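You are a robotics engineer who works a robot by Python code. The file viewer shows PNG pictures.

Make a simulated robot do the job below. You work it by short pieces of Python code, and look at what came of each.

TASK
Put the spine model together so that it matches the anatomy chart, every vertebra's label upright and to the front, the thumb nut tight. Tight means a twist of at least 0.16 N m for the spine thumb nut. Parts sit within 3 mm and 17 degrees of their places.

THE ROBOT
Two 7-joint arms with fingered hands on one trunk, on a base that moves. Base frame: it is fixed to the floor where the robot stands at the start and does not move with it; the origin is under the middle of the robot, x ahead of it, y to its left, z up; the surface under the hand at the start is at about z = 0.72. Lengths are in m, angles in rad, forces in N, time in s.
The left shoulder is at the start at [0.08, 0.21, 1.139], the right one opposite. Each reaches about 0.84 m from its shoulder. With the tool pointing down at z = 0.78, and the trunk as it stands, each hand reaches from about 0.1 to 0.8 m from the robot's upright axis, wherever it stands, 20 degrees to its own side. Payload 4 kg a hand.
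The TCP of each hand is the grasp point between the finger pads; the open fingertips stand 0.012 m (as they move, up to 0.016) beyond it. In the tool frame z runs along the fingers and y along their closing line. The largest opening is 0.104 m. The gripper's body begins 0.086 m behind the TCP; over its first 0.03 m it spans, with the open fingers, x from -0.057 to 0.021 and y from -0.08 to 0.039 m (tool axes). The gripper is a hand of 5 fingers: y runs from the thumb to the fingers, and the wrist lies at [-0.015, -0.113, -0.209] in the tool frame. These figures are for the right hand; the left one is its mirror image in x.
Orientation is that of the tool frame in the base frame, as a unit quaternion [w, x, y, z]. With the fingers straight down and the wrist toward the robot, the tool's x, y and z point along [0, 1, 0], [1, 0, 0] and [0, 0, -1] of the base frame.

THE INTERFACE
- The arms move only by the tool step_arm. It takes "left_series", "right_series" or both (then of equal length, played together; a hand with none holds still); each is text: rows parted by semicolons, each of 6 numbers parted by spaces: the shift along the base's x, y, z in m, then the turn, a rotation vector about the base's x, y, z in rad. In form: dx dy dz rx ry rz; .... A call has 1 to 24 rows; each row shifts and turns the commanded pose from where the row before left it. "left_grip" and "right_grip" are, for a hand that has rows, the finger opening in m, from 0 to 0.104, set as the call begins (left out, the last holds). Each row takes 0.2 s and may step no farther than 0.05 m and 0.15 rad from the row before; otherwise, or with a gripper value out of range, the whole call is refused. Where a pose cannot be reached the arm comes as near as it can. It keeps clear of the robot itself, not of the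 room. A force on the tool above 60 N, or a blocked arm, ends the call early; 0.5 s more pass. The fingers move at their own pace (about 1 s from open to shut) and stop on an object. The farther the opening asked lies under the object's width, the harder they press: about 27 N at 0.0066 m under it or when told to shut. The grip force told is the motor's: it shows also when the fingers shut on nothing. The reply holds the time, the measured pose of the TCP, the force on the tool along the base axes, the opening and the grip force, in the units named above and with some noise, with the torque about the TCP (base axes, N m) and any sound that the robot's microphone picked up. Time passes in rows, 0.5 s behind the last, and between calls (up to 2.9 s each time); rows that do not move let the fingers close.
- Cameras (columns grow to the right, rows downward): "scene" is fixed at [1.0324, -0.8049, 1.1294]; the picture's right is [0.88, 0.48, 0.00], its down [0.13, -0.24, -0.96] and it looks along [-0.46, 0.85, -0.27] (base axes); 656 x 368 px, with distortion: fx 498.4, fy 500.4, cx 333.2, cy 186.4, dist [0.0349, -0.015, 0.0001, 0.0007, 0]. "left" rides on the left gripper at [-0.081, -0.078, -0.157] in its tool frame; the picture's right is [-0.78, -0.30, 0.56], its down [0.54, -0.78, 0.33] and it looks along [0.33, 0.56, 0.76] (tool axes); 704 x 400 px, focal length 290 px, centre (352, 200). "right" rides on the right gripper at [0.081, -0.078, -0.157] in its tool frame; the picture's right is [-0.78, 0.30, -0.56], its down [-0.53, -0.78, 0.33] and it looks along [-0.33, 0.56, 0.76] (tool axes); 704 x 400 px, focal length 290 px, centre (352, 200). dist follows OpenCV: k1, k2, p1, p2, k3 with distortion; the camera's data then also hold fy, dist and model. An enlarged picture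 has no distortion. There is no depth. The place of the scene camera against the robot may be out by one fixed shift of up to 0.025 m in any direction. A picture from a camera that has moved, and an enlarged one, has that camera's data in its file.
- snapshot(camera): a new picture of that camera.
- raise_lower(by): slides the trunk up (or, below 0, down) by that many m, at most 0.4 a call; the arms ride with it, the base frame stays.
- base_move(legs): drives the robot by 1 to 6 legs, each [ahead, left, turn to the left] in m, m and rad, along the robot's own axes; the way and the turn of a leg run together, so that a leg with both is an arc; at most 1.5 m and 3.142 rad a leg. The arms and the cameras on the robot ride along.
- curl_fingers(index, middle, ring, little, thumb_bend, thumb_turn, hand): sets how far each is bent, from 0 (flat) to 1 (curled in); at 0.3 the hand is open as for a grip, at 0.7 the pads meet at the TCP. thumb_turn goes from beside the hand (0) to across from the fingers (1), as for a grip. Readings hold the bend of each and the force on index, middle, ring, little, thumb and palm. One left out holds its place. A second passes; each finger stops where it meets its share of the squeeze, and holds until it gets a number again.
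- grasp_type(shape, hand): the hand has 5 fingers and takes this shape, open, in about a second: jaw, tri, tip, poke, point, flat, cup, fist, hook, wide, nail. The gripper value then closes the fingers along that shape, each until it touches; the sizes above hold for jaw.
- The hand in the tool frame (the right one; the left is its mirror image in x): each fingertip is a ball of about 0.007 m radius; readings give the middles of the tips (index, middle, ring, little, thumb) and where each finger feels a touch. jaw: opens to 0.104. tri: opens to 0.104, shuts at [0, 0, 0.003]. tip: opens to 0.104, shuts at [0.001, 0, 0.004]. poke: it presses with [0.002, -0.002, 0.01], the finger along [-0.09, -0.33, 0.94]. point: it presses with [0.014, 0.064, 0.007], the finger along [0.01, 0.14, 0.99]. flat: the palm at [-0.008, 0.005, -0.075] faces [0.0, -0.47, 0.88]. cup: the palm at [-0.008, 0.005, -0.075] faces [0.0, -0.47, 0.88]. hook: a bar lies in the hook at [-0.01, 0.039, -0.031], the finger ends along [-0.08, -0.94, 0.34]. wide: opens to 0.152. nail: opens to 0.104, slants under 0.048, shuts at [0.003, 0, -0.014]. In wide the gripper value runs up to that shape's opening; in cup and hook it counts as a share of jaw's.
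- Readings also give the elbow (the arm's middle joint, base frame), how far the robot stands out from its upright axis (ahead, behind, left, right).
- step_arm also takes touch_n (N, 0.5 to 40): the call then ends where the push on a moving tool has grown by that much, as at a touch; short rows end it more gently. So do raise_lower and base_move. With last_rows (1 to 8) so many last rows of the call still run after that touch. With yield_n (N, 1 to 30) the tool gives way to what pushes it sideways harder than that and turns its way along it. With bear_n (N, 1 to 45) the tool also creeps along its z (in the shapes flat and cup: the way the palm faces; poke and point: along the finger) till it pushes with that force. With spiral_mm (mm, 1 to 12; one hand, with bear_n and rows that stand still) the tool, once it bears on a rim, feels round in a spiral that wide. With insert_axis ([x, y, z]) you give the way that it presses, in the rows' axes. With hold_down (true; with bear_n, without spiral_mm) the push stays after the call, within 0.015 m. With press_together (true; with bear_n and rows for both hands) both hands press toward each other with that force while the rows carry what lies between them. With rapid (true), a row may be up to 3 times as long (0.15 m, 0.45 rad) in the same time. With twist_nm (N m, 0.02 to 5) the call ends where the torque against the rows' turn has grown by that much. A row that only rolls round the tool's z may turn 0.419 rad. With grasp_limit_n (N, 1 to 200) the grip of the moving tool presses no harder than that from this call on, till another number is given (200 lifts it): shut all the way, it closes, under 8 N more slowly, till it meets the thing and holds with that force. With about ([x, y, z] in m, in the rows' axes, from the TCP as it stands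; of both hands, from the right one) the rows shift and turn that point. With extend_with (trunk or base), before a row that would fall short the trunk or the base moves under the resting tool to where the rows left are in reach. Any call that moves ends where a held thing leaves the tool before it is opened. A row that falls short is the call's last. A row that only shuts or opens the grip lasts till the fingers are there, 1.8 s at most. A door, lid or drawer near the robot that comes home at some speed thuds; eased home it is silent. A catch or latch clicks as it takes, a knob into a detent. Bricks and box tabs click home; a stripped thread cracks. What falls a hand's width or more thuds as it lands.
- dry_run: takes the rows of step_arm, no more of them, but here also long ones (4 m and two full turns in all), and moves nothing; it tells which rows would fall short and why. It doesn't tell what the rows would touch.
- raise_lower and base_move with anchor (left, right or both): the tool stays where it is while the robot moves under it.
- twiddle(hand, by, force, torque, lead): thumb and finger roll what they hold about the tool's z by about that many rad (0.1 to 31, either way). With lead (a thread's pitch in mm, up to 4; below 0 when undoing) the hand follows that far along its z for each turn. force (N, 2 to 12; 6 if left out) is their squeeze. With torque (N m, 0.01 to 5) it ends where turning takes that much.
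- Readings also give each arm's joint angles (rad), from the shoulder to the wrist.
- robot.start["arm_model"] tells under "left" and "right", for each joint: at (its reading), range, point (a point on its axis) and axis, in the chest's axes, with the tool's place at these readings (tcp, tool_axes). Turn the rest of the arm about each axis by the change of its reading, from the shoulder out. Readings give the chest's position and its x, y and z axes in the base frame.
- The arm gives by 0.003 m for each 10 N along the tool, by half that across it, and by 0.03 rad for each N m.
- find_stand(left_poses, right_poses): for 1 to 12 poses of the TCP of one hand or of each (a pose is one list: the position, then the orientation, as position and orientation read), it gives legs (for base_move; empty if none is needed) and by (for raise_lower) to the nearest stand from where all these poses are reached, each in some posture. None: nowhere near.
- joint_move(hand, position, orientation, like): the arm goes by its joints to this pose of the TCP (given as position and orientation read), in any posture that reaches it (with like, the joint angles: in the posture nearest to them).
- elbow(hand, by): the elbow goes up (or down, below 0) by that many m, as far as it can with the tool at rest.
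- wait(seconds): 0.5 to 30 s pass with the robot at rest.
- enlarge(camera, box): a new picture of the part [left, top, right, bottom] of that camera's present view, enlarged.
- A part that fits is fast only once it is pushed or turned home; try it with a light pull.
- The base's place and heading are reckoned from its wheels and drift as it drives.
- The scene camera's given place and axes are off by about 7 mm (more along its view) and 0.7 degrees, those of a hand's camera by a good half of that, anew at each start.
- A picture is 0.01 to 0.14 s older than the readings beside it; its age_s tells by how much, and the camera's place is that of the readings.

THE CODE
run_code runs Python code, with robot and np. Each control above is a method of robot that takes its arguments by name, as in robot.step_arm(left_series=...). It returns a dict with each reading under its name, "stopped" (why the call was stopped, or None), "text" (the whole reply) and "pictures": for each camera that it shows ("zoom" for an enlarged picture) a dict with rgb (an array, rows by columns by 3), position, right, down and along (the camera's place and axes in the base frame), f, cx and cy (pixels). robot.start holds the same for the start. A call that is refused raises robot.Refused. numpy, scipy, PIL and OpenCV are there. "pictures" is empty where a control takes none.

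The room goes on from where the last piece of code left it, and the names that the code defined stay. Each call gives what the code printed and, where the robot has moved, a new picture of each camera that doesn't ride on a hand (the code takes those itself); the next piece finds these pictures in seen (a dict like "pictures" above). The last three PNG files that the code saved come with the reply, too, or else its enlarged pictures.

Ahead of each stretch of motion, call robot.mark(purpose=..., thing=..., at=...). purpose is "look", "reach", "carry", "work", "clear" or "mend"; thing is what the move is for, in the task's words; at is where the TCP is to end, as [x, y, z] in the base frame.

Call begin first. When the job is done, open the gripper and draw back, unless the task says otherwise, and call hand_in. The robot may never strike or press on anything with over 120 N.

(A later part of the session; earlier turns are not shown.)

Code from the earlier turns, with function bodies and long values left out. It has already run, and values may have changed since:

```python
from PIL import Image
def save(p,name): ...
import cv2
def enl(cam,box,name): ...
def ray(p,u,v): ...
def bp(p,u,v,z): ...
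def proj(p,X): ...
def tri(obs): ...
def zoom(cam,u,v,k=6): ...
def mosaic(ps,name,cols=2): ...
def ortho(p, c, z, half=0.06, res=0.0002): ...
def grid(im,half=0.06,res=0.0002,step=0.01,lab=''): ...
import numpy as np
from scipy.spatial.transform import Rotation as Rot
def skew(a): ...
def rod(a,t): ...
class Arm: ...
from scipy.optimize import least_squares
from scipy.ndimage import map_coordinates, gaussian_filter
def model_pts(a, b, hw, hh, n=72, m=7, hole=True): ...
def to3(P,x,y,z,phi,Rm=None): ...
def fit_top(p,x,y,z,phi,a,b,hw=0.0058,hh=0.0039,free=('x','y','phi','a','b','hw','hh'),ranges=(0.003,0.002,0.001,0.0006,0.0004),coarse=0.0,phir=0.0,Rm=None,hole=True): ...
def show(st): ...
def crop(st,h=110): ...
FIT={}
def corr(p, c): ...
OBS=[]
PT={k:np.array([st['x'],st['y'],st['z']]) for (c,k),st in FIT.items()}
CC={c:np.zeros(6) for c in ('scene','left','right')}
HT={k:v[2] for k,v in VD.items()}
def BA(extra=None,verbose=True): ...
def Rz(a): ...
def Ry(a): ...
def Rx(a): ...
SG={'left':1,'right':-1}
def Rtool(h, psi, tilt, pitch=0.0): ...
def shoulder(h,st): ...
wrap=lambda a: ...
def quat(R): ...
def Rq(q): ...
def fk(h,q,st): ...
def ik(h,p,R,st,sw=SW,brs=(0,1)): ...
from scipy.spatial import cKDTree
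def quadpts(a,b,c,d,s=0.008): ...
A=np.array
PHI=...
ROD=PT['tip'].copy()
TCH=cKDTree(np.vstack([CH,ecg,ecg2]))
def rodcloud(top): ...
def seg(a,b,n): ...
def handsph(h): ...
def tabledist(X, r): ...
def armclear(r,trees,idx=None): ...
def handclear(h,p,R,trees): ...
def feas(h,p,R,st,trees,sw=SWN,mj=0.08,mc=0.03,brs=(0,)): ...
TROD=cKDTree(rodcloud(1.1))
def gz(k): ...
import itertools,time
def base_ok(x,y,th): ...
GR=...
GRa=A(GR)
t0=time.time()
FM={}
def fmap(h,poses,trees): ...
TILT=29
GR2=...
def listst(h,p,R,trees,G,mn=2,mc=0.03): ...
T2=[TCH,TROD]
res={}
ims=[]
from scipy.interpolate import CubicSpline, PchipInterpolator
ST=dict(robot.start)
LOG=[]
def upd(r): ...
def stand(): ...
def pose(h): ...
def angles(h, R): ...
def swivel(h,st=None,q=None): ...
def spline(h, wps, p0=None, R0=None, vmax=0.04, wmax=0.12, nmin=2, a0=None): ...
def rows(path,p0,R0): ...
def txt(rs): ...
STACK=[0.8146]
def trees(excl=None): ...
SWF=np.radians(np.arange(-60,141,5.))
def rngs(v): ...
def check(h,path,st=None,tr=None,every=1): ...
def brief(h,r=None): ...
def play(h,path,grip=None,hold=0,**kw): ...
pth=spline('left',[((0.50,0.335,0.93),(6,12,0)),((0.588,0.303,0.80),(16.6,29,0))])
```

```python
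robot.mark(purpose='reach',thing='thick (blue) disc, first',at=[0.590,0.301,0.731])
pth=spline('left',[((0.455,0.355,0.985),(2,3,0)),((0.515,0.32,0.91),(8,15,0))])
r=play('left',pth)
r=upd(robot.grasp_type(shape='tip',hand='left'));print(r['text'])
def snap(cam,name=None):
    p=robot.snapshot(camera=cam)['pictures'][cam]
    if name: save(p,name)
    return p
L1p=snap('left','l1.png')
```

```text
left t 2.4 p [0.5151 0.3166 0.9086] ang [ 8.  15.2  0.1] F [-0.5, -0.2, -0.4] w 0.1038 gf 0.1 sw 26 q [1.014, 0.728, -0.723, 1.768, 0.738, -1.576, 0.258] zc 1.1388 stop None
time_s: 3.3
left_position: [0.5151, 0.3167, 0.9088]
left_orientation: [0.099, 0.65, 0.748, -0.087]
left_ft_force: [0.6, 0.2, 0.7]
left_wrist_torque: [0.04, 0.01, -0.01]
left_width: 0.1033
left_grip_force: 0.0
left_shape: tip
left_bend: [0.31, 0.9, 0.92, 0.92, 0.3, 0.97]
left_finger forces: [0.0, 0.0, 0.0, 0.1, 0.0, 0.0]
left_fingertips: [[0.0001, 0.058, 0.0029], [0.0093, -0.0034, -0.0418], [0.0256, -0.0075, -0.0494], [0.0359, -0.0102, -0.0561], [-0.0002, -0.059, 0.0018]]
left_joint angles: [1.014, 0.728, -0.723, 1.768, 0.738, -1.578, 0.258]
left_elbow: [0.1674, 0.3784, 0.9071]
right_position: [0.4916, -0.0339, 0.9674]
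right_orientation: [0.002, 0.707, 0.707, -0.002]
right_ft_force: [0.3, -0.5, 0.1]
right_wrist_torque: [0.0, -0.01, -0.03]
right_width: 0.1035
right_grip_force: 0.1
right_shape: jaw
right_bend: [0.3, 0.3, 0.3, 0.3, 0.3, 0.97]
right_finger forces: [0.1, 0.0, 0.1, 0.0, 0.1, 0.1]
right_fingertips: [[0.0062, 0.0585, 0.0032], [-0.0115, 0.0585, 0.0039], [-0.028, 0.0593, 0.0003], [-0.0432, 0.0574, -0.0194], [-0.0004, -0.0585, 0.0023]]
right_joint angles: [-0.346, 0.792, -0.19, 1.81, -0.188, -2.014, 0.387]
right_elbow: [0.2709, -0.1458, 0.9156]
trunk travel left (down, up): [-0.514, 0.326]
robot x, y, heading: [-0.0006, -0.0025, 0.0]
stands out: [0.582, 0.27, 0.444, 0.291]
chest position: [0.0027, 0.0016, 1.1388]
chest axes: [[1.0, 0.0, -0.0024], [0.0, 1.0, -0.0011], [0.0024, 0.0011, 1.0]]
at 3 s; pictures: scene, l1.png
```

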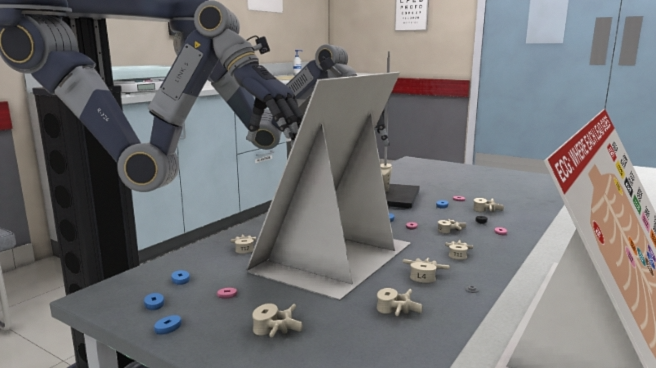

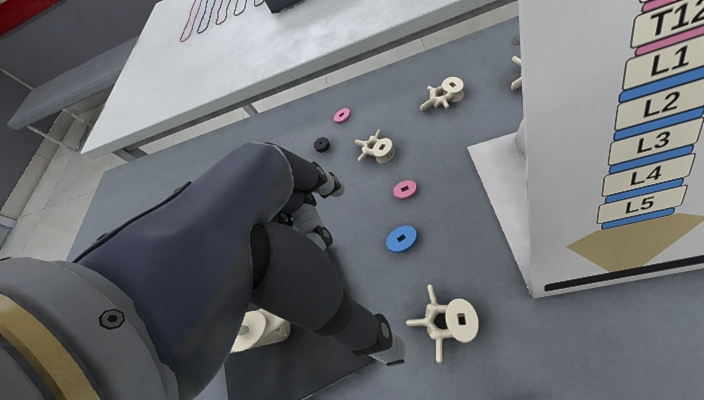

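```python
DIM={k:(FIT[c,k]['a'],FIT[c,k]['b']) for c,k in FIT if k in HT}
for k in PHI:
    if k[0]=='b': DIM[k]=(.0208,.0152);HT_=.010
    if k[0]=='p': DIM[k]=(.0164,.0130)
def thick(k): return HT[k] if k in HT else {'b':.010,'p':.007}[k[0]]
ZT=[0.72]
VIEWS={'S':'scene','L0':'left','R0':'right'}
OB=[({'scene':'S','left':'L0','right':'R0'}[c],p,k,uv,s) for c,p,k,uv,s in OBS]
OB=[(v,{kk:vv for kk,vv in p.items() if kk!='rgb'},k,uv,s) for v,p,k,uv,s in OB]
DR=np.zeros(3)   # drift of the reckoned frame: true = Rz(dth)*rep + d, about the rod
def T2true(X,d=None):
    d=DR if d is None else d;return (np.asarray(X)-ROD0)@Rz(d[2]).T+ROD0+[d[0],d[1],0]
def T2rep(X,d=None):
    d=DR if d is None else d;return (np.asarray(X)-ROD0-[d[0],d[1],0])@Rz(d[2])+ROD0
ROD0=A([0.5073,0.4729,0.])
def drifted(q,d):
    q=dict(q);B=Rz(d[2]);q['position']=T2true(q['position'],d)
    for k in ('right','down','along'): q[k]=B@q[k]
    return q
def cal(cam,p): return corr(p,CC[cam]) if cam=='scene' else drifted(corr(p,CC[cam]),DR)
def look_part(cam,P0,k,coarse=0.005,phir=0.,X=None,phi=None,free=('x','y','phi','a','b','hw','hh')):
    X=PT[k] if X is None else X;q=cal(cam,P0);uv=proj(q,X)[0];dist=(X-q['position'])@q['along']
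    if dist<0.03 or not(8<uv[0]<P0['rgb'].shape[1]-8 and 8<uv[1]<P0['rgb'].shape[0]-8): return None
    kz=float(np.clip(400/(q['f']*0.075/dist),2,6));p=zoom(cam,uv[0],uv[1],kz)
    st=fit_top(cal(cam,p),X[0],X[1],X[2],np.radians(PHI[k]) if phi is None else phi,*DIM[k],hw=.0054,hh=.0034,coarse=coarse,phir=phir,ranges=(0.0015,0.001,0.0007),free=free);st['p']=p
    return st
def addview(name,cam,P0,ks,coarse=0.005,stn=0):
    VIEWS[name]=cam;VST[name]=stn;ims=[]
    for k in ks:
        st=look_part(cam,P0,k,coarse)
        if st is None: print(k,'not in view');continue
        good=abs(st['a']/DIM[k][0]-1)<0.04 and abs(st['b']/DIM[k][1]-1)<0.05 and abs(st['hw']-.0054)<.0005 and abs(st['hh']-.0034)<.0005
        print(k,show(st),'d',((A([st['x'],st['y']])-PT[k][:2])*1e3).round(1),good)
        if good: OB.append((name,{kk:vv for kk,vv in st['p'].items() if kk!='rgb'},k,st['uv'],0.5))
        ims.append(crop(st,150))
    if ims: mosaic(ims,'fit.png',3)
VST={'S':0,'L0':0,'R0':0};DRS={0:np.zeros(3)};NU={};ZTsig=[0.72,0.004]
def BA(verbose=True):
    ids=sorted(set(o[2] for o in OB));cams=['scene','left','right'];vs=[v for v in VIEWS if VIEWS[v]!='scene'];ss=[s for s in DRS if s!=0]
    x0=np.concatenate([CC[c] for c in cams]+[PT[k] for k in ids]+[NU.get(v,np.zeros(6)) for v in vs]+[DRS[s] for s in ss]+[ZT])
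    n1=18+3*len(ids);n2=n1+6*len(vs)
    def un(x):
        D={s:x[n2+3*i:n2+3*i+3] for i,s in enumerate(ss)};D[0]=np.zeros(3)
        return {c:x[6*i:6*i+6] for i,c in enumerate(cams)},{k:x[18+3*i:21+3*i] for i,k in enumerate(ids)},{v:x[n1+6*i:n1+6*i+6] for i,v in enumerate(vs)},D,x[-1]
    grp={}
    for o in OB: grp.setdefault(o[0],[]).append(o)
    G={v:(os_[0][1],[o[2] for o in os_],A([[(o[3][0]-o[1]['cx'])/o[1]['f'],(o[3][1]-o[1]['cy'])/o[1]['f']] for o in os_]),A([o[4]/o[1]['f'] for o in os_])) for v,os_ in grp.items()}
    def res(x):
        C,P,N,D,zt=un(x);r=[]
        for v,(p,ks,xy,sg) in G.items():
            cam=VIEWS[v];q=corr(p,C[cam]+(N[v] if v in N else 0))
            if cam!='scene': q=drifted(q,D[VST[v]])
            X=A([P[k] for k in ks])-q['position'];w=X@q['along']
            r+=list(((np.stack([X@q['right']/w,X@q['down']/w],1)-xy)/np.hypot(sg,0.0001/w)[:,None]).ravel())
        r+=list(C['scene'][:3]/0.008)+list(C['scene'][3:]/0.014)
        for c in ('left','right'): r+=list(C[c][:3]/0.005)+list(C[c][3:]/0.0028)
        for v in vs: r+=list(N[v][:3]/0.002)+list(N[v][3:]/0.0004)
        for s in ss: r+=list(D[s]/[0.02,0.02,0.02])
        for k in ids:
            if k in PHI: r.append((P[k][2]-zt-thick(k))/(0.0007 if k in HT else 0.0002))
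        r+=[(zt-ZTsig[0])/ZTsig[1],(P['collar'][2]-zt-0.006)/0.001,(P['chTL'][2]-P['chTR'][2])/0.001]
        r+=list((P['tip'][:2]-P['sac'][:2])/0.0003)
        return A(r)
    s=least_squares(res,x0,x_scale=0.003,loss='soft_l1',max_nfev=30)
    C,P,N,D,zt=un(s.x);CC.update(C);PT.update(P);NU.update(N);DRS.update(D);ZT[0]=zt;ROD[:]=PT['tip']
    if verbose:
        cov=np.linalg.pinv(s.jac.T@s.jac);sd=np.sqrt(np.diag(cov))
        print('cost %.1f n %d zt %.4f+-%.4f'%(s.cost,len(s.fun),zt,sd[-1]))
        for i,c in enumerate(cams): print(c,C[c],'sd',sd[6*i:6*i+6])
        i=ids.index('tip');print('tip',P['tip'],sd[18+3*i:21+3*i],'sac',P['sac']);print({k:v for k,v in D.items() if k})
    return s
addview('L1','left',L1p,['L1','b5','p2','T10','T11','p3'])
s=BA();print(PT['b5'])
pth=spline('left',[((PT['b5'][0]-0.002,PT['b5'][1]+0.002,0.775),(16.6,29,0))])
r=play('left',pth,grip=0.052);print(ST['left_fingertips'],ST['left_bend'])
L2p=snap('left','l1.png')
addview('L2','left',L2p,['b5','p2','T10','T11','p3'])
s=BA();print(PT['b5'])
```

```text
L1 x 0.4807 y 0.2614 z 0.7453 phi 79.3 2a 41.1 2b 31.5 hole 11.0 x 6.7 med 0.20 d [ 2.1 -3.1] True
b5 x 0.5919 y 0.2982 z 0.7294 phi 16.8 2a 41.9 2b 30.4 hole 10.8 x 6.9 med 0.10 d [ 2.1 -3. ] True
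p2 x 0.6633 y 0.2739 z 0.7266 phi 5.4 2a 32.9 2b 25.8 hole 10.8 x 6.8 med 0.09 d [ 2.4 -3.2] True
T10 x 0.7385 y 0.2860 z 0.7405 phi 44.1 2a 34.8 2b 28.3 hole 10.6 x 7.4 med 0.16 d [ 2.3 -3.2] True
T11 x 0.8072 y 0.1528 z 0.7409 phi 101.8 2a 37.3 2b 29.6 hole 10.6 x 7.0 med 0.11 d [ 2.6 -3.7] True
p3 x 0.8570 y 0.3389 z 0.7266 phi 24.3 2a 32.8 2b 25.9 hole 10.7 x 6.6 med 0.08 d [ 2.4 -3.4] True
cost 6.7 n 153 zt 0.7182+-0.0027
scene [ 0.0057 -0.0017 -0.0001  0.0038 -0.0061 -0.0139] sd [0.0013 0.0036 0.0013 0.0049 0.0029 0.0069]
left [ 0.0014  0.0058  0.0024 -0.0031  0.0007 -0.0026] sd [0.0035 0.0043 0.003  0.0025 0.0023 0.0026]
right [ 0.0021  0.0022 -0.0012  0.0008 -0.0021  0.0007] sd [0.0046 0.0037 0.0032 0.0024 0.0029 0.0023]
tip [0.5097 0.4758 1.1257] [0.0029 0.0031 0.0022] sac [0.5097 0.4758 0.8138]
{}
[0.5926 0.3024 0.7282]
left t 5.0 p [0.5899 0.305  0.7751] ang [16.6 28.6 -0.1] F [-0.3, 0.4, 0.7] w 0.0499 gf 0.2 sw 22 q [0.899, 0.553, -0.709, 1.344, 0.738, -1.061, 0.201] zc 1.1385 stop None
[[-0.0004, 0.0329, 0.004], [0.0086, -0.0038, -0.0473], [0.0254, -0.0065, -0.0558], [0.0355, -0.0075, -0.062], [-0.0004, -0.0332, 0.0027]] [0.5, 0.93, 0.95, 0.96, 0.52, 1.0]
b5 x 0.5922 y 0.3029 z 0.7282 phi 16.5 2a 42.4 2b 30.6 hole 11.1 x 7.0 med 0.15 d [-0.4  0.5] True
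p2 x 0.6645 y 0.2783 z 0.7253 phi 5.4 2a 33.2 2b 26.1 hole 11.1 x 7.0 med 0.08 d [-0.   0.4] True
T10 x 0.7408 y 0.2907 z 0.7392 phi 44.4 2a 35.4 2b 28.6 hole 10.6 x 7.7 med 0.27 d [0.4 0.5] True
T11 x 0.8103 y 0.1557 z 0.7396 phi 100.9 2a 37.8 2b 30.0 hole 10.6 x 7.1 med 0.19 d [ 1.  -0.4] True
p3 x 0.8607 y 0.3441 z 0.7252 phi 24.2 2a 33.1 2b 26.2 hole 11.1 x 6.8 med 0.06 d [1.1 0.6] True
cost 7.7 n 169 zt 0.7196+-0.0021
scene [ 0.0056 -0.0021 -0.0004  0.0039 -0.0073 -0.0084] sd [0.0012 0.0035 0.0012 0.0045 0.0025 0.0044]
left [ 0.0005  0.0042  0.0022 -0.0023  0.0008 -0.0023] sd [0.0028 0.0033 0.0029 0.0018 0.0021 0.0024]
right [ 0.002   0.0016 -0.0016 -0.0001 -0.0025  0.0005] sd [0.0045 0.0035 0.0032 0.0021 0.0026 0.0021]
tip [0.5089 0.475  1.1253] [0.0027 0.0022 0.0019] sac [0.5089 0.475  0.8148]
{}
[0.5915 0.3025 0.7295]
at 5 s; pictures: scene, l1.png, fit.png
```

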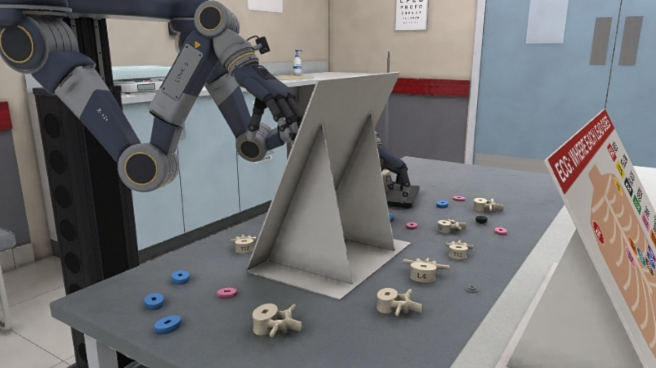

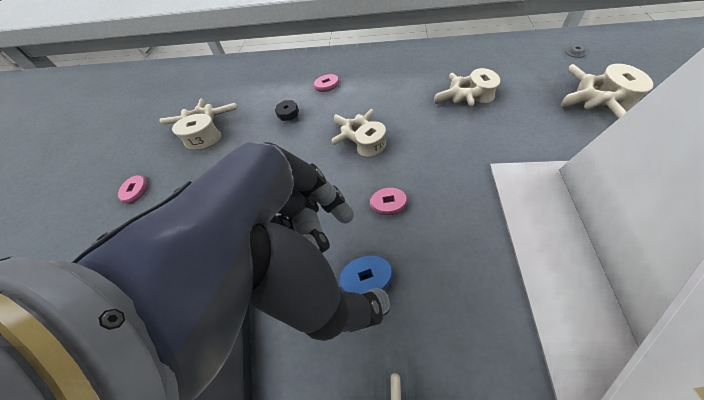

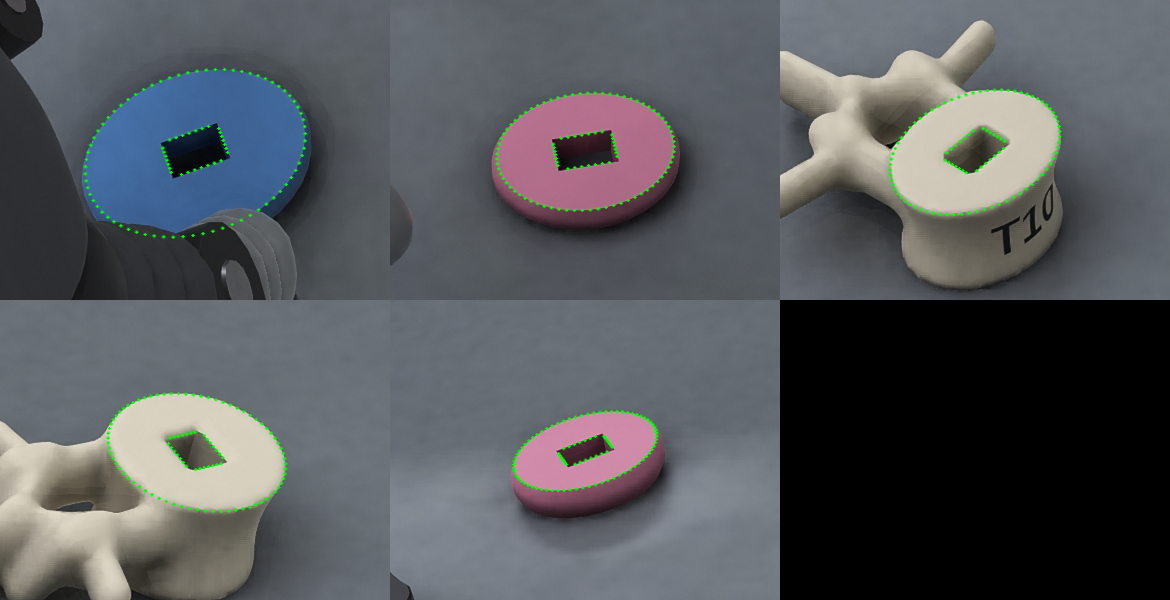

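```python
MID=A([-0.0004,0,0.0035])
R=Rtool('left',16.6,29,-1.3)
tg=A([*PT['b5'][:2],0.7196+0.007])-R@MID
p0,R0=pose('left')
pth=[(p0+(tg-p0)*[a,a,b],Rtool('left',16.6,29,-1.3*a)) for a,b in ((.5,.25),(1,.5),(1,.72),(1,.85),(1,.93),(1,1.0),(1,1.06))]
r=play('left',pth,touch_n=2.5);print(r['text'][:900]);print(tg)
z=zoom('left',353,250,3);save(z,'l1.png')
```

```text
left t 7.7 p [0.5908 0.3052 0.7326] ang [16.6 29.  -1.2] F [0.1, -0.1, 0.2] w 0.0516 gf 0.1 sw 21 q [0.888, 0.503, -0.702, 1.244, 0.764, -0.937, 0.096] zc 1.1385 stop stopped in row 7 (left hand): the force on the tool changed by as much as was asked; the commanded pose now lies on the row's line, as far along as the tool got
time_s: 7.7
left_position: [0.5908, 0.3052, 0.7326]
left_orientation: [0.207, 0.581, 0.775, -0.142]
left_ft_force: [0.1, -0.1, 0.2]
left_wrist_torque: [0.0, 0.0, 0.02]
left_width: 0.0516
left_grip_force: 0.1
left_shape: tip
left_bend: [0.5, 0.93, 0.95, 0.96, 0.5, 1.0]
left_finger forces: [0.0, 0.0, 0.1, 0.0, 0.5, 0.0]
left_fingertips: [[-0.0004, 0.0329, 0.004], [0.0086, -0.0038, -0.0473], [0.0254, -0.0065, -0.0558], [0.0355, -0.0075, -0.062], [-0.0004, -0.0332, 0.0027]]
left_touch: [-, -, -, -, [0.0047, -0.0362, 0.0114]]
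left_joint angles: [0.888, 0.503, -0.702, 1.244, 0.764, -0.937, 0.096]
left_elbow: [0.1546, 0.3205, 0.87]
right_position: [0.4917, -0.0339, 0.9673]
right_orientation: [0.002, 0.707, 0.707, -0.002]
right_ft_force: [0.1, -0.4, -0.5]
right_wrist_torque: [0.0, -0.01, 0.01]
right_width: 0.1035
right_grip_force: 0.1
right_shape: jaw
right_bend: [0.3, 0.3, 0.3, 0.3, 0.3, 0.97]

[0.5909 0.3045 0.7295]
at 8 s; pictures: scene, l1.png
```

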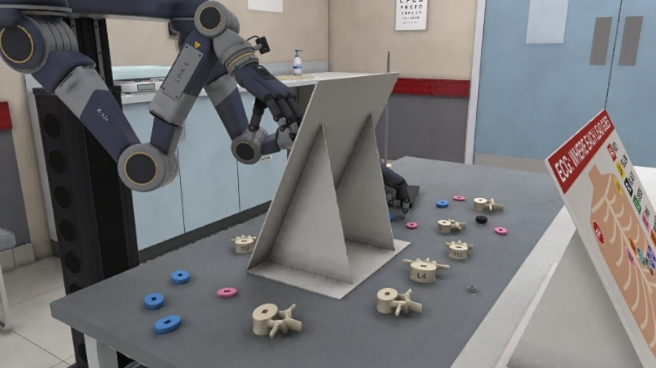

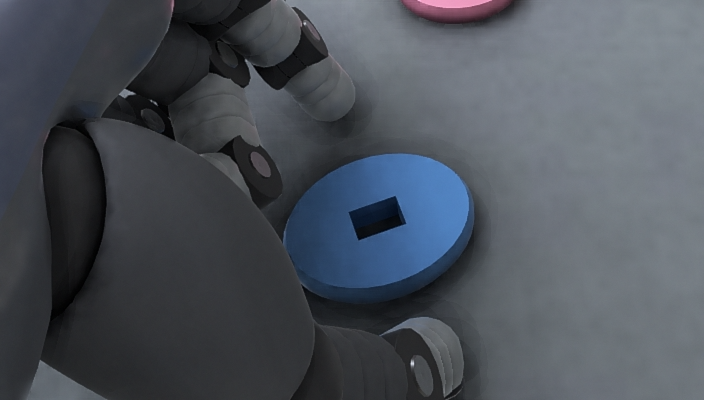

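```python
ZTsig[:]=[0.7196,0.0003]
L3p=snap('left');addview('L3','left',L3p,['b5','p2','T10','L3','L4','T11','p3'])
s=BA();print(PT['b5'])
p0,R0=pose('left');R=Rtool('left',16.6,29,1.0)
tg=A([*(PT['b5']-R@MID)[:2],0.7315]);print(tg-p0)
r=play('left',[(tg,R)],grip=0.0,hold=6,grasp_limit_n=9)
print(ST['left_fingertips'],ST['left_finger forces'],ST.get('left_touch'))
save(zoom('left',353,250,3),'l1.png')
```

```text
b5 x 0.5919 y 0.3032 z 0.7295 phi 16.8 2a 42.5 2b 30.8 hole 11.2 x 7.0 med 0.13 d [0.3 0.7] True
p2 x 0.6642 y 0.2785 z 0.7266 phi 5.4 2a 33.1 2b 26.1 hole 11.1 x 6.9 med 0.09 d [1.  0.4] True
T10 x 0.7404 y 0.2910 z 0.7405 phi 44.4 2a 35.5 2b 28.5 hole 10.3 x 7.7 med 0.22 d [1.7 0.5] True
L3 x 0.7775 y 0.4974 z 0.7451 phi 11.1 2a 45.7 2b 33.9 hole 11.6 x 7.5 med 0.25 d [2.4 2.6] True
L4 x 0.7790 y 0.0224 z 0.7457 phi 98.9 2a 48.4 2b 35.2 hole 11.2 x 7.0 med 0.17 d [ 2.  -1.9] True
T11 x 0.8096 y 0.1563 z 0.7408 phi 101.1 2a 37.7 2b 30.0 hole 10.3 x 7.1 med 0.23 d [ 2.3 -0.7] True
p3 x 0.8596 y 0.3444 z 0.7265 phi 23.9 2a 33.0 2b 26.0 hole 11.0 x 6.7 med 0.08 d [2.2 0.8] True
cost 11.1 n 189 zt 0.7196+-0.0003
scene [ 0.0057 -0.0021 -0.0002  0.0041 -0.0073 -0.0059] sd [0.0011 0.0031 0.0012 0.0044 0.0013 0.0039]
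left [ 0.0016  0.0049  0.0021 -0.0027  0.0016 -0.0012] sd [0.0024 0.0023 0.0027 0.0018 0.0019 0.0017]
right [ 0.0017  0.0013 -0.0015 -0.0009 -0.0029  0.0007] sd [0.0044 0.0035 0.003  0.0021 0.0026 0.0017]
tip [0.5088 0.4752 1.1248] [0.0025 0.0022 0.0012] sac [0.5088 0.4752 0.8148]
{}
[0.5913 0.303  0.7296]
[-0.0001 -0.0002 -0.0011]
left t 9.6 p [0.5914 0.3052 0.7328] ang [16.5 29.   0.8] F [0.8, -0.8, 2.4] w 0.0278 gf 8.4 sw 22 q [0.876, 0.524, -0.702, 1.227, 0.763, -0.965, 0.122] zc 1.1385 stop None
[[-0.0004, 0.0203, 0.0044], [0.0086, -0.004, -0.0521], [0.0251, -0.0069, -0.0598], [0.036, -0.0084, -0.066], [0.0003, -0.0223, 0.0034]] [10.2, 0.0, 0.1, 0.0, 8.2, 0.1] [[0.001, 0.0161, 0.005], None, None, None, [-0.0001, -0.0162, 0.0032]]
at 10 s; pictures: scene, fit.png, l1.png
```

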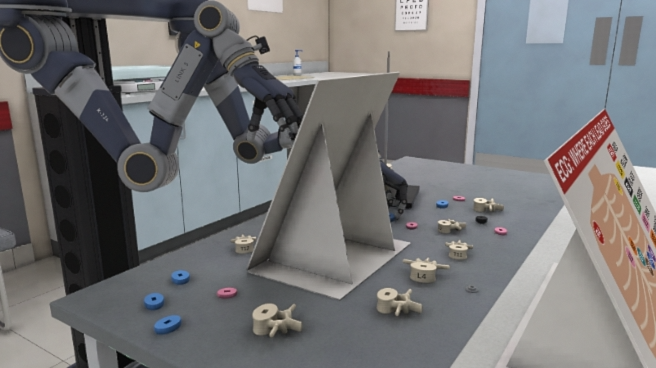

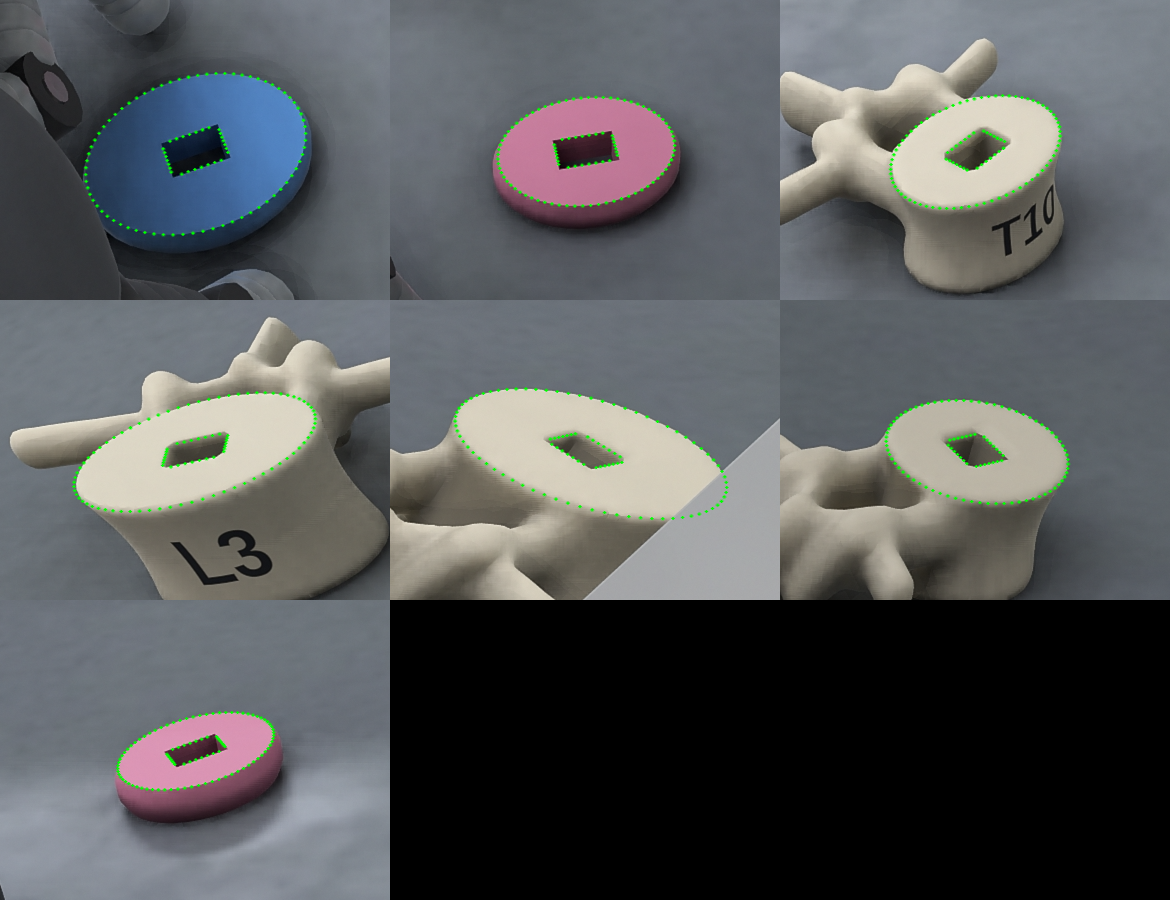

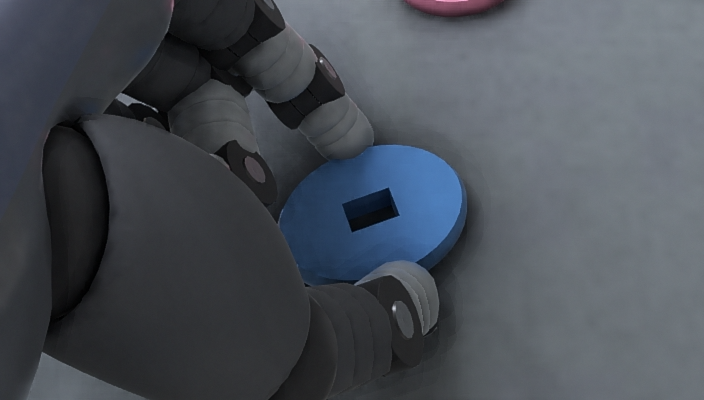

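```python
p0,R0=pose('left')
pth=spline('left',[(p0+[0,0,0.03],(16.5,29,.8)),((0.56,0.31,0.95),(15,29,.8)),((0.535,0.36,1.135),(13,29,.8)),((ROD[0],ROD[1]-0.035,1.16),(12.5,29,.8))])
check('left',pth)
print(robot.dry_run(left_series=txt(rows(pth,p0,R0)))['text'])
for l in LOG:
    st=(*l['robot x, y, heading'],l['chest position'][2]);p,R,E,W=fk('left',l['left_joint angles'],st);print(((p-l['left_position'])*1e3).round(1),l['robot x, y, heading'],l['chest position'],round(swivel('left',st,l['left_joint angles']),1))
```

```text
0 [0.591 0.305 0.75 ] [17. 29.  1.] d 0.46 hand 0.036 joints -60..125,135..140 | clear -60..140
 1 [0.591 0.305 0.78 ] [16. 29.  1.] d 0.45 hand 0.052 joints -60..140 | clear -60..140
 2 [0.587 0.306 0.817] [16. 29.  1.] d 0.43 hand 0.057 joints -60..130,140..140 | clear -60..140
 3 [0.58  0.306 0.854] [16. 29.  1.] d 0.42 hand 0.059 joints -60..135 | clear -60..140
 4 [0.572 0.308 0.89 ] [16. 29.  1.] d 0.40 hand 0.060 joints -60..135 | clear -60..140
 5 [0.564 0.309 0.927] [15. 29.  1.] d 0.39 hand 0.060 joints -60..135 | clear -60..140
 6 [0.558 0.311 0.964] [15. 29.  1.] d 0.39 hand 0.060 joints -60..135 | clear -60..140
 7 [0.554 0.315 1.001] [15. 29.  1.] d 0.39 hand 0.057 joints -60..130 | clear -60..140
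 8 [0.55  0.321 1.037] [14. 29.  1.] d 0.39 hand 0.052 joints -60..-60,-10..120 | clear -60..140
 9 [0.547 0.33  1.074] [14. 29.  1.] d 0.41 hand 0.051 joints 0..120 | clear -60..140
10 [0.542 0.343 1.108] [13. 29.  1.] d 0.42 hand 0.052 joints 10..115 | clear -60..140
11 [0.534 0.364 1.138] [13. 29.  1.] d 0.44 hand 0.054 joints 10..110 | clear -60..140
12 [0.523 0.396 1.152] [13. 29.  1.] d 0.45 hand 0.048 joints 10..110 | clear -60..140
13 [0.514 0.424 1.158] [13. 29.  1.] d 0.47 hand 0.053 joints 10..110 | clear -60..140
14 [0.509 0.44  1.16 ] [12. 29.  1.] d 0.48 hand 0.060 joints 10..110 | clear -60..140
every row is in reach
left fingertips at the last pose, as now bent (base frame): [[0.528, 0.443, 1.155], [0.498, 0.472, 1.2], [0.491, 0.489, 1.199], [0.487, 0.501, 1.199], [0.487, 0.434, 1.157]]
[-2.7  1.4  1.8] [-0.0006, -0.0025, 0.0] [0.0027, 0.0016, 1.1388] 26.2
[-3.1  1.3  1.4] [-0.0006, -0.0025, 0.0] [0.0027, 0.0016, 1.1388] 26.2
[-2.   0.4  1.8] [-0.0006, -0.0025, 0.0] [0.0029, 0.0016, 1.1385] 22.1
[-1.2  0.9  1.6] [-0.0006, -0.0025, 0.0] [0.0027, 0.0015, 1.1385] 21.0
[-2.1  0.2  0.4] [-0.0006, -0.0025, 0.0] [0.0027, 0.0014, 1.1385] 21.7
at 10 s; pictures: scene
```

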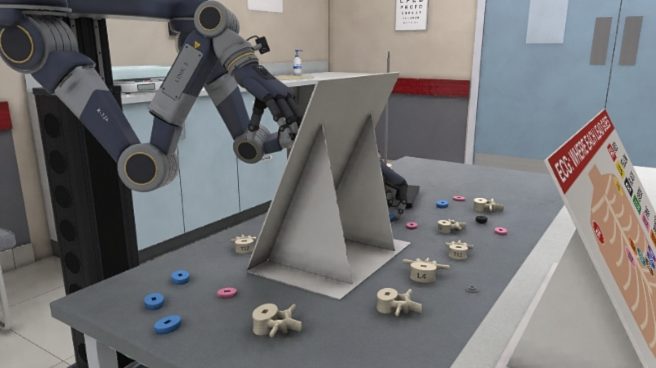

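```python
robot.mark(purpose='carry',thing='thick (blue) disc, first, onto the rod',at=[0.509,0.477,0.828])
p0,R0=pose('left')
ey=A([np.cos(np.radians(12.5)),np.sin(np.radians(12.5)),0]);el=A([-ey[1],ey[0],0])
via=A([ROD[0],ROD[1],1.148])-0.036*ey+0.012*el
pth=spline('left',[(p0+[0,0,0.03],(16.5,29,.8)),((0.555,0.315,0.94),(15,29,.8)),((0.50,0.375,1.115),(13,29,.8)),(via,(12.5,29,.8))])
print(min(handclear('left',p,R,trees()) for p,R in pth))
r=play('left',pth,hold=1)
print(ST['left_finger forces'],ST.get('left_touch'))
Hp=snap('left');zh=zoom('left',360,235,4);zs=zoom('scene',380,55,6)
mosaic([Hp,zh,zs],'m1.png')
```

```text
0.021012275287323585
left t 13.1 p [0.4699 0.4788 1.1462] ang [12.4 29.5  1. ] F [-0.6, -0.4, -0.2] w 0.0259 gf 4.2 sw 29 q [1.227, 1.443, -0.468, 1.187, 1.381, -1.831, 0.234] zc 1.1403 stop None
[3.9, 0.0, 0.1, 0.0, 3.8, 0.0] [[-0.0001, 0.0164, 0.0036], None, None, None, [-0.0012, -0.0159, 0.0041]]
at 13 s; pictures: scene, m1.png
```

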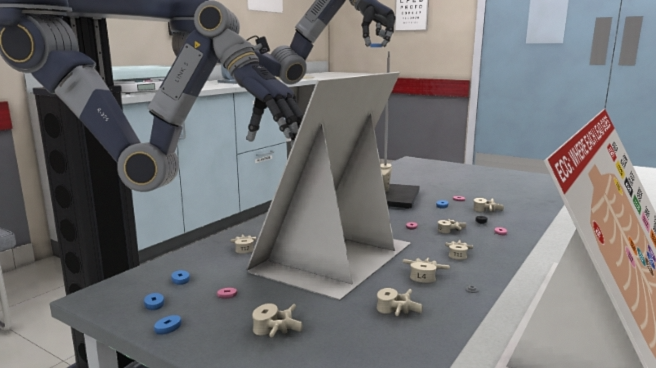

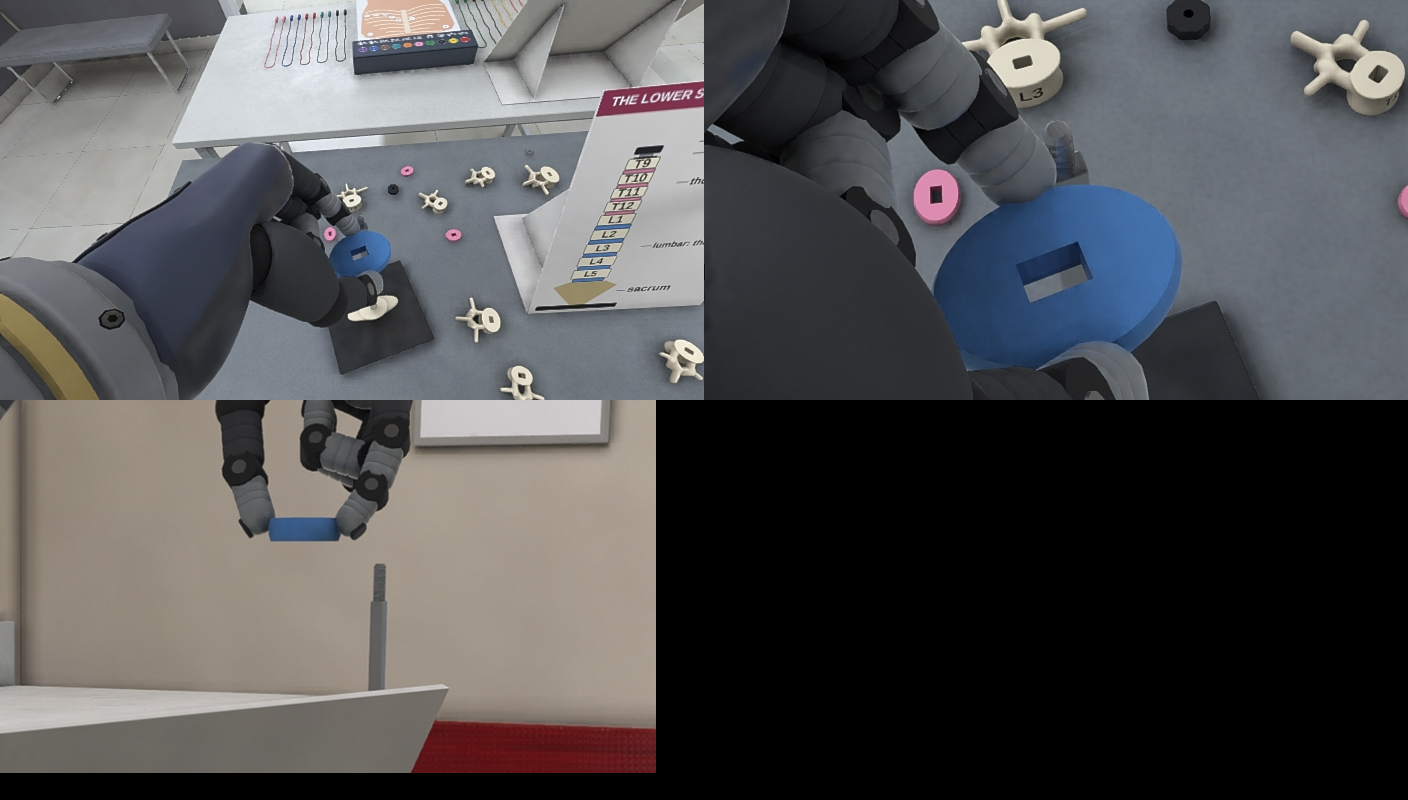

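```python
def fit6(p,X,phi,a,b,hw,hh,coarse=0.004,phir=np.radians(10),tiltsig=0.15,mask=None):
    # full pose of a held part's top face; p is a calibrated picture
    st=fit_top(p,X[0],X[1],X[2],phi,a,b,hw=hw,hh=hh,coarse=coarse,phir=phir,free=('x','y','phi'),ranges=(0.0015,0.001))
    img=np.asarray(p['rgb']).astype(float);g=np.log(gaussian_filter(img,(1.,1.,0))+25);H,W=img.shape[:2]
    P,N,K=model_pts(a,b,hw,hh,n=120,m=11);v=A([st['x'],st['y'],X[2],st['phi'],0,0])
    def pts(v,Q): return proj(p,to3(Q,v[0],v[1],v[2],v[3],Rot.from_rotvec([v[4],v[5],0]).as_matrix()))
    for rg in (0.001,0.0007,0.0005,0.0004):
        offs=np.linspace(-rg,rg,41);uv=pts(v,(P[:,None]+offs[None,:,None]*N[:,None]).reshape(-1,2)).reshape(len(P),41,2)
        s=np.stack([map_coordinates(g[...,c],[uv[...,1]-.5,uv[...,0]-.5],order=1,mode='nearest') for c in range(3)],-1)
        mag=np.linalg.norm(np.gradient(s,axis=1),axis=-1)*np.exp(-0.5*(offs/rg/0.9)**2);i=mag[:,1:-1].argmax(1)+1;ar=np.arange(len(P))
        tuv=uv[ar,i];m1=mag[ar,i]
        w=np.sqrt(np.minimum(m1/np.median(m1),1.0))*((tuv[:,0]>2)&(tuv[:,0]<W-2)&(tuv[:,1]>2)&(tuv[:,1]<H-2))
        inn=pts(v,P-N*0.0012*np.where(K==0,1,-1)[:,None]);ci=np.stack([map_coordinates(g[...,c],[inn[:,1]-.5,inn[:,0]-.5],order=1,mode='nearest') for c in range(3)],-1)
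        ref=np.median(ci[K==1],0);dc=ci-ref;w=w*(np.abs(dc-dc.mean(1,keepdims=True)).max(1)<0.10)*(np.abs(dc.mean(1))<0.45)
        T=np.stack([-N[:,1],N[:,0]],1);ta=pts(v,P+T*1e-4)-pts(v,P);ni=np.stack([ta[:,1],-ta[:,0]],1);ni/=np.linalg.norm(ni,axis=1)[:,None]
        r=least_squares(lambda v:np.r_[w*((pts(v,P)-tuv)*ni).sum(1),v[4:]/tiltsig,(v[2]-X[2])/0.003],v,loss='cauchy',f_scale=0.8,x_scale=[.001]*3+[.05]*3);v=r.x
    o=np.asarray(p['rgb']).copy()
    for q,ww in zip(pts(v,P),w): cv2.circle(o,(int(q[0]*16-8),int(q[1]*16-8)),16,(0,255,0) if ww>0 else (255,0,0),-1,cv2.LINE_AA,4)
    Rm=Rot.from_rotvec([v[4],v[5],0]).as_matrix()
    print('top',v[:3],'phi %.1f tilt x %.1f y %.1f'%tuple(np.degrees(v[3:])),'med %.2f'%np.median(np.abs(r.fun[:-3][w>0])),'n',(w>0).sum())
    return dict(X=v[:3],R=Rm@Rz(v[3]),phi=v[3],im=o,uv=proj(p,v[:3])[0])
p,R=pose('left');zh6=zoom('left',360,245,5.0)
Xg=p+R@MID;f6=fit6(cal('left',zh6),Xg+[0,0,0.002],np.radians(12.5),.0211,.0153,.00555,.0035)
print('in tool',R.T@(f6['X']-p))
q=cal('left',zh6);o=f6['im']
for X in (ROD,ROD-[0,0,.0165]):
    u=proj(q,X)[0];cv2.drawMarker(o,(int(u[0]),int(u[1])),(255,255,0),cv2.MARKER_CROSS,8,1);print(u)
Image.fromarray(cv2.resize(o,None,fx=2,fy=2,interpolation=cv2.INTER_CUBIC)).save('m1.png')
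Image.fromarray(cv2.resize(np.asarray(zs['rgb'])[90:230,230:430],None,fx=6,fy=6,interpolation=cv2.INTER_CUBIC)).save('m2.png')
save(zoom('left',640,170,3),'m3.png')
```

```text
top [0.4711 0.4777 1.143 ] phi 14.9 tilt x -0.1 y -0.3 med 0.30 n 149
in tool [0.0004 0.001  0.0035]
[349.1074  62.3131]
[356.3655 110.0697]
at 13 s; pictures: m1.png, m2.png, m3.png
```

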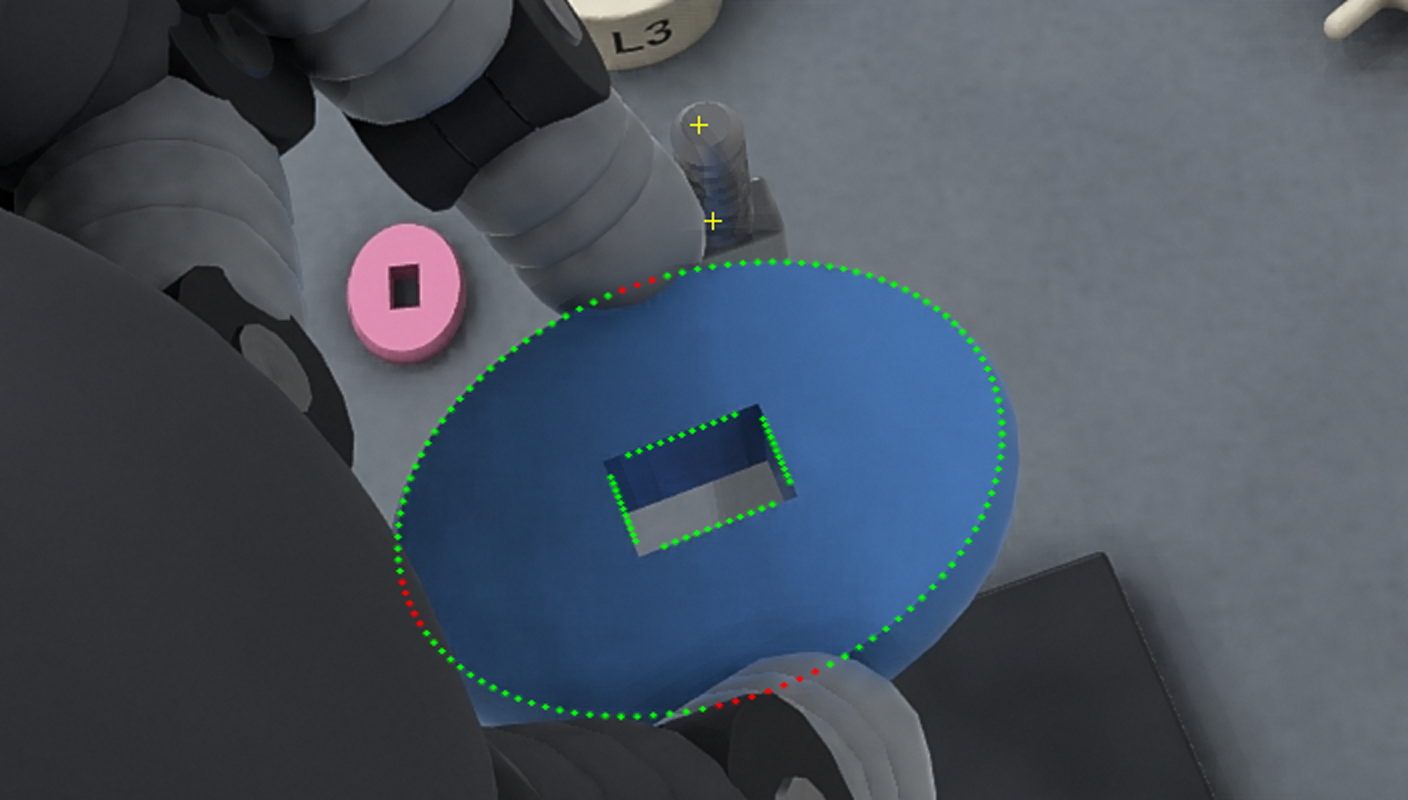

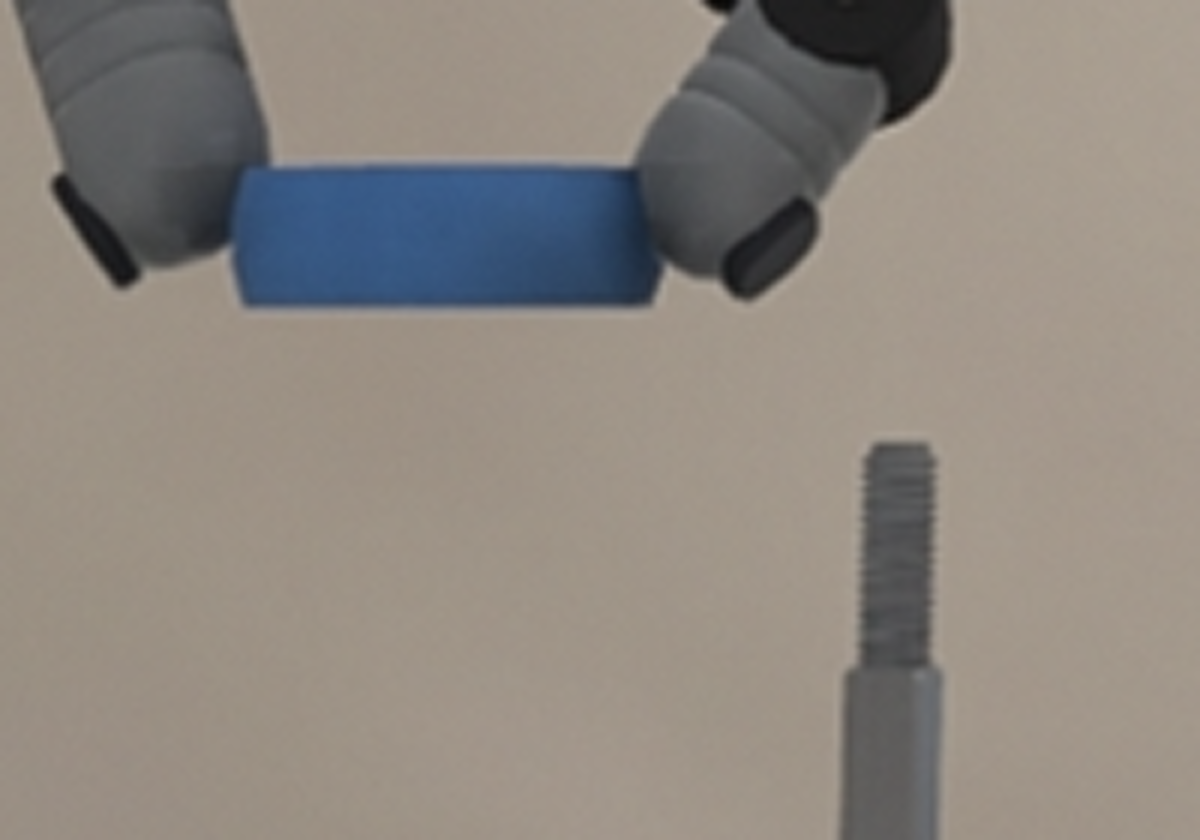

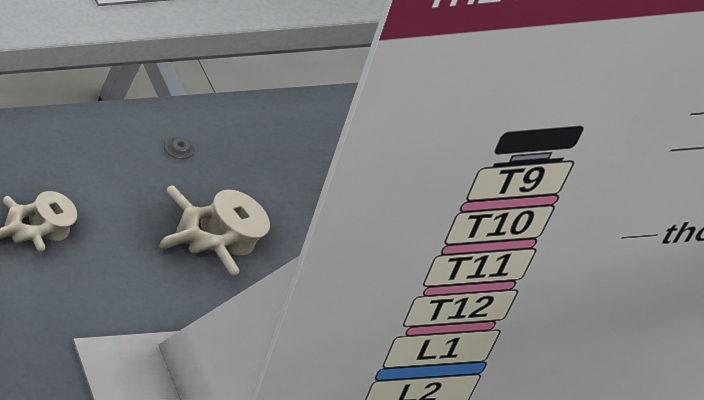

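```python
strip=lambda p:{k:v for k,v in p.items() if k!='rgb'}
addview('L4','left',Hp,['L1','p2','T10','L3','L4','T11','p3','p4'])
OB.append(('L4',strip(zh6),'tip',A([354,64.5]),1.0));OB.append(('S',strip(zs),'tip',A([230+901/6,90+442/6]),0.5))
OB.append(('L4',strip(zh6),'h1',f6['uv'],1.0));OB.append(('S',strip(zs),'h1',A([230+451/6,90+166/6]),0.7));PT['h1']=f6['X'].copy()
s=BA()
qh=cal('left',zh6);qs=cal('scene',zs)
Xt,e1=tri([(qh,354,64.5),(qs,230+901/6,90+442/6)]);Xh,e2=tri([(qh,*f6['uv']),(qs,230+451/6,90+166/6)])
print(Xt,e1,Xh,e2,Xt-Xh,PT['tip']-PT['h1'])
f6=fit6(qh,Xg+[0,0,0.002],np.radians(12.5),.0211,.0153,.00555,.0035)
```

```text
L1 x 0.4795 y 0.2654 z 0.7431 phi 79.0 2a 41.6 2b 31.6 hole 11.1 x 6.9 med 0.09 d [-1.  -0.6] True
p2 x 0.6618 y 0.2788 z 0.7267 phi 4.2 2a 33.1 2b 26.0 hole 10.8 x 6.7 med 0.07 d [-1.   0.1] True
T10 x 0.7370 y 0.2910 z 0.7405 phi 44.3 2a 35.0 2b 28.5 hole 10.5 x 7.3 med 0.09 d [-1.1  0.1] True
L3 x 0.7732 y 0.4948 z 0.7452 phi 9.6 2a 45.9 2b 33.7 hole 11.0 x 7.1 med 0.08 d [-1.2  0. ] True
L4 x 0.7754 y 0.0260 z 0.7457 phi 98.9 2a 48.3 2b 34.7 hole 10.9 x 7.0 med 0.06 d [-1.1  1. ] True
T11 x 0.8057 y 0.1582 z 0.7409 phi 101.9 2a 37.3 2b 29.6 hole 10.8 x 6.9 med 0.07 d [-0.9  0.5] True
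p3 x 0.8556 y 0.3445 z 0.7266 phi 22.7 2a 33.0 2b 26.1 hole 10.7 x 6.5 med 0.06 d [-1.   0.6] True
p4 x 0.7022 y 0.5538 z 0.7266 phi 88.2 2a 32.8 2b 26.4 hole 10.6 x 6.8 med 0.05 d [-1.2  0.2] True
cost 15.2 n 219 zt 0.7197+-0.0003
scene [ 0.0051 -0.0026 -0.001   0.0059 -0.008  -0.0069] sd [0.001  0.0025 0.0008 0.0038 0.0012 0.0031]
left [ 0.0022  0.004   0.0017 -0.0031  0.0008 -0.0004] sd [0.0017 0.0018 0.0021 0.0016 0.0018 0.0015]
right [ 0.0025  0.0014 -0.0017 -0.0006 -0.0038  0.0009] sd [0.0045 0.0035 0.0027 0.0019 0.0026 0.0016]
tip [0.5098 0.4753 1.125 ] [0.0022 0.0016 0.0009] sac [0.5098 0.4754 0.8151]
{}
[0.5097 0.4751 1.1249] [0.00024832184721526997, 0.00024832184721509064] [0.4717 0.4782 1.1447] [0.00010820519606477971, 0.0001082051960646833] [ 0.038  -0.003  -0.0198] [ 0.0379 -0.003  -0.0198]
top [0.4724 0.4782 1.1428] phi 15.0 tilt x 0.0 y -0.3 med 0.35 n 149
at 13 s; pictures: fit.png
```

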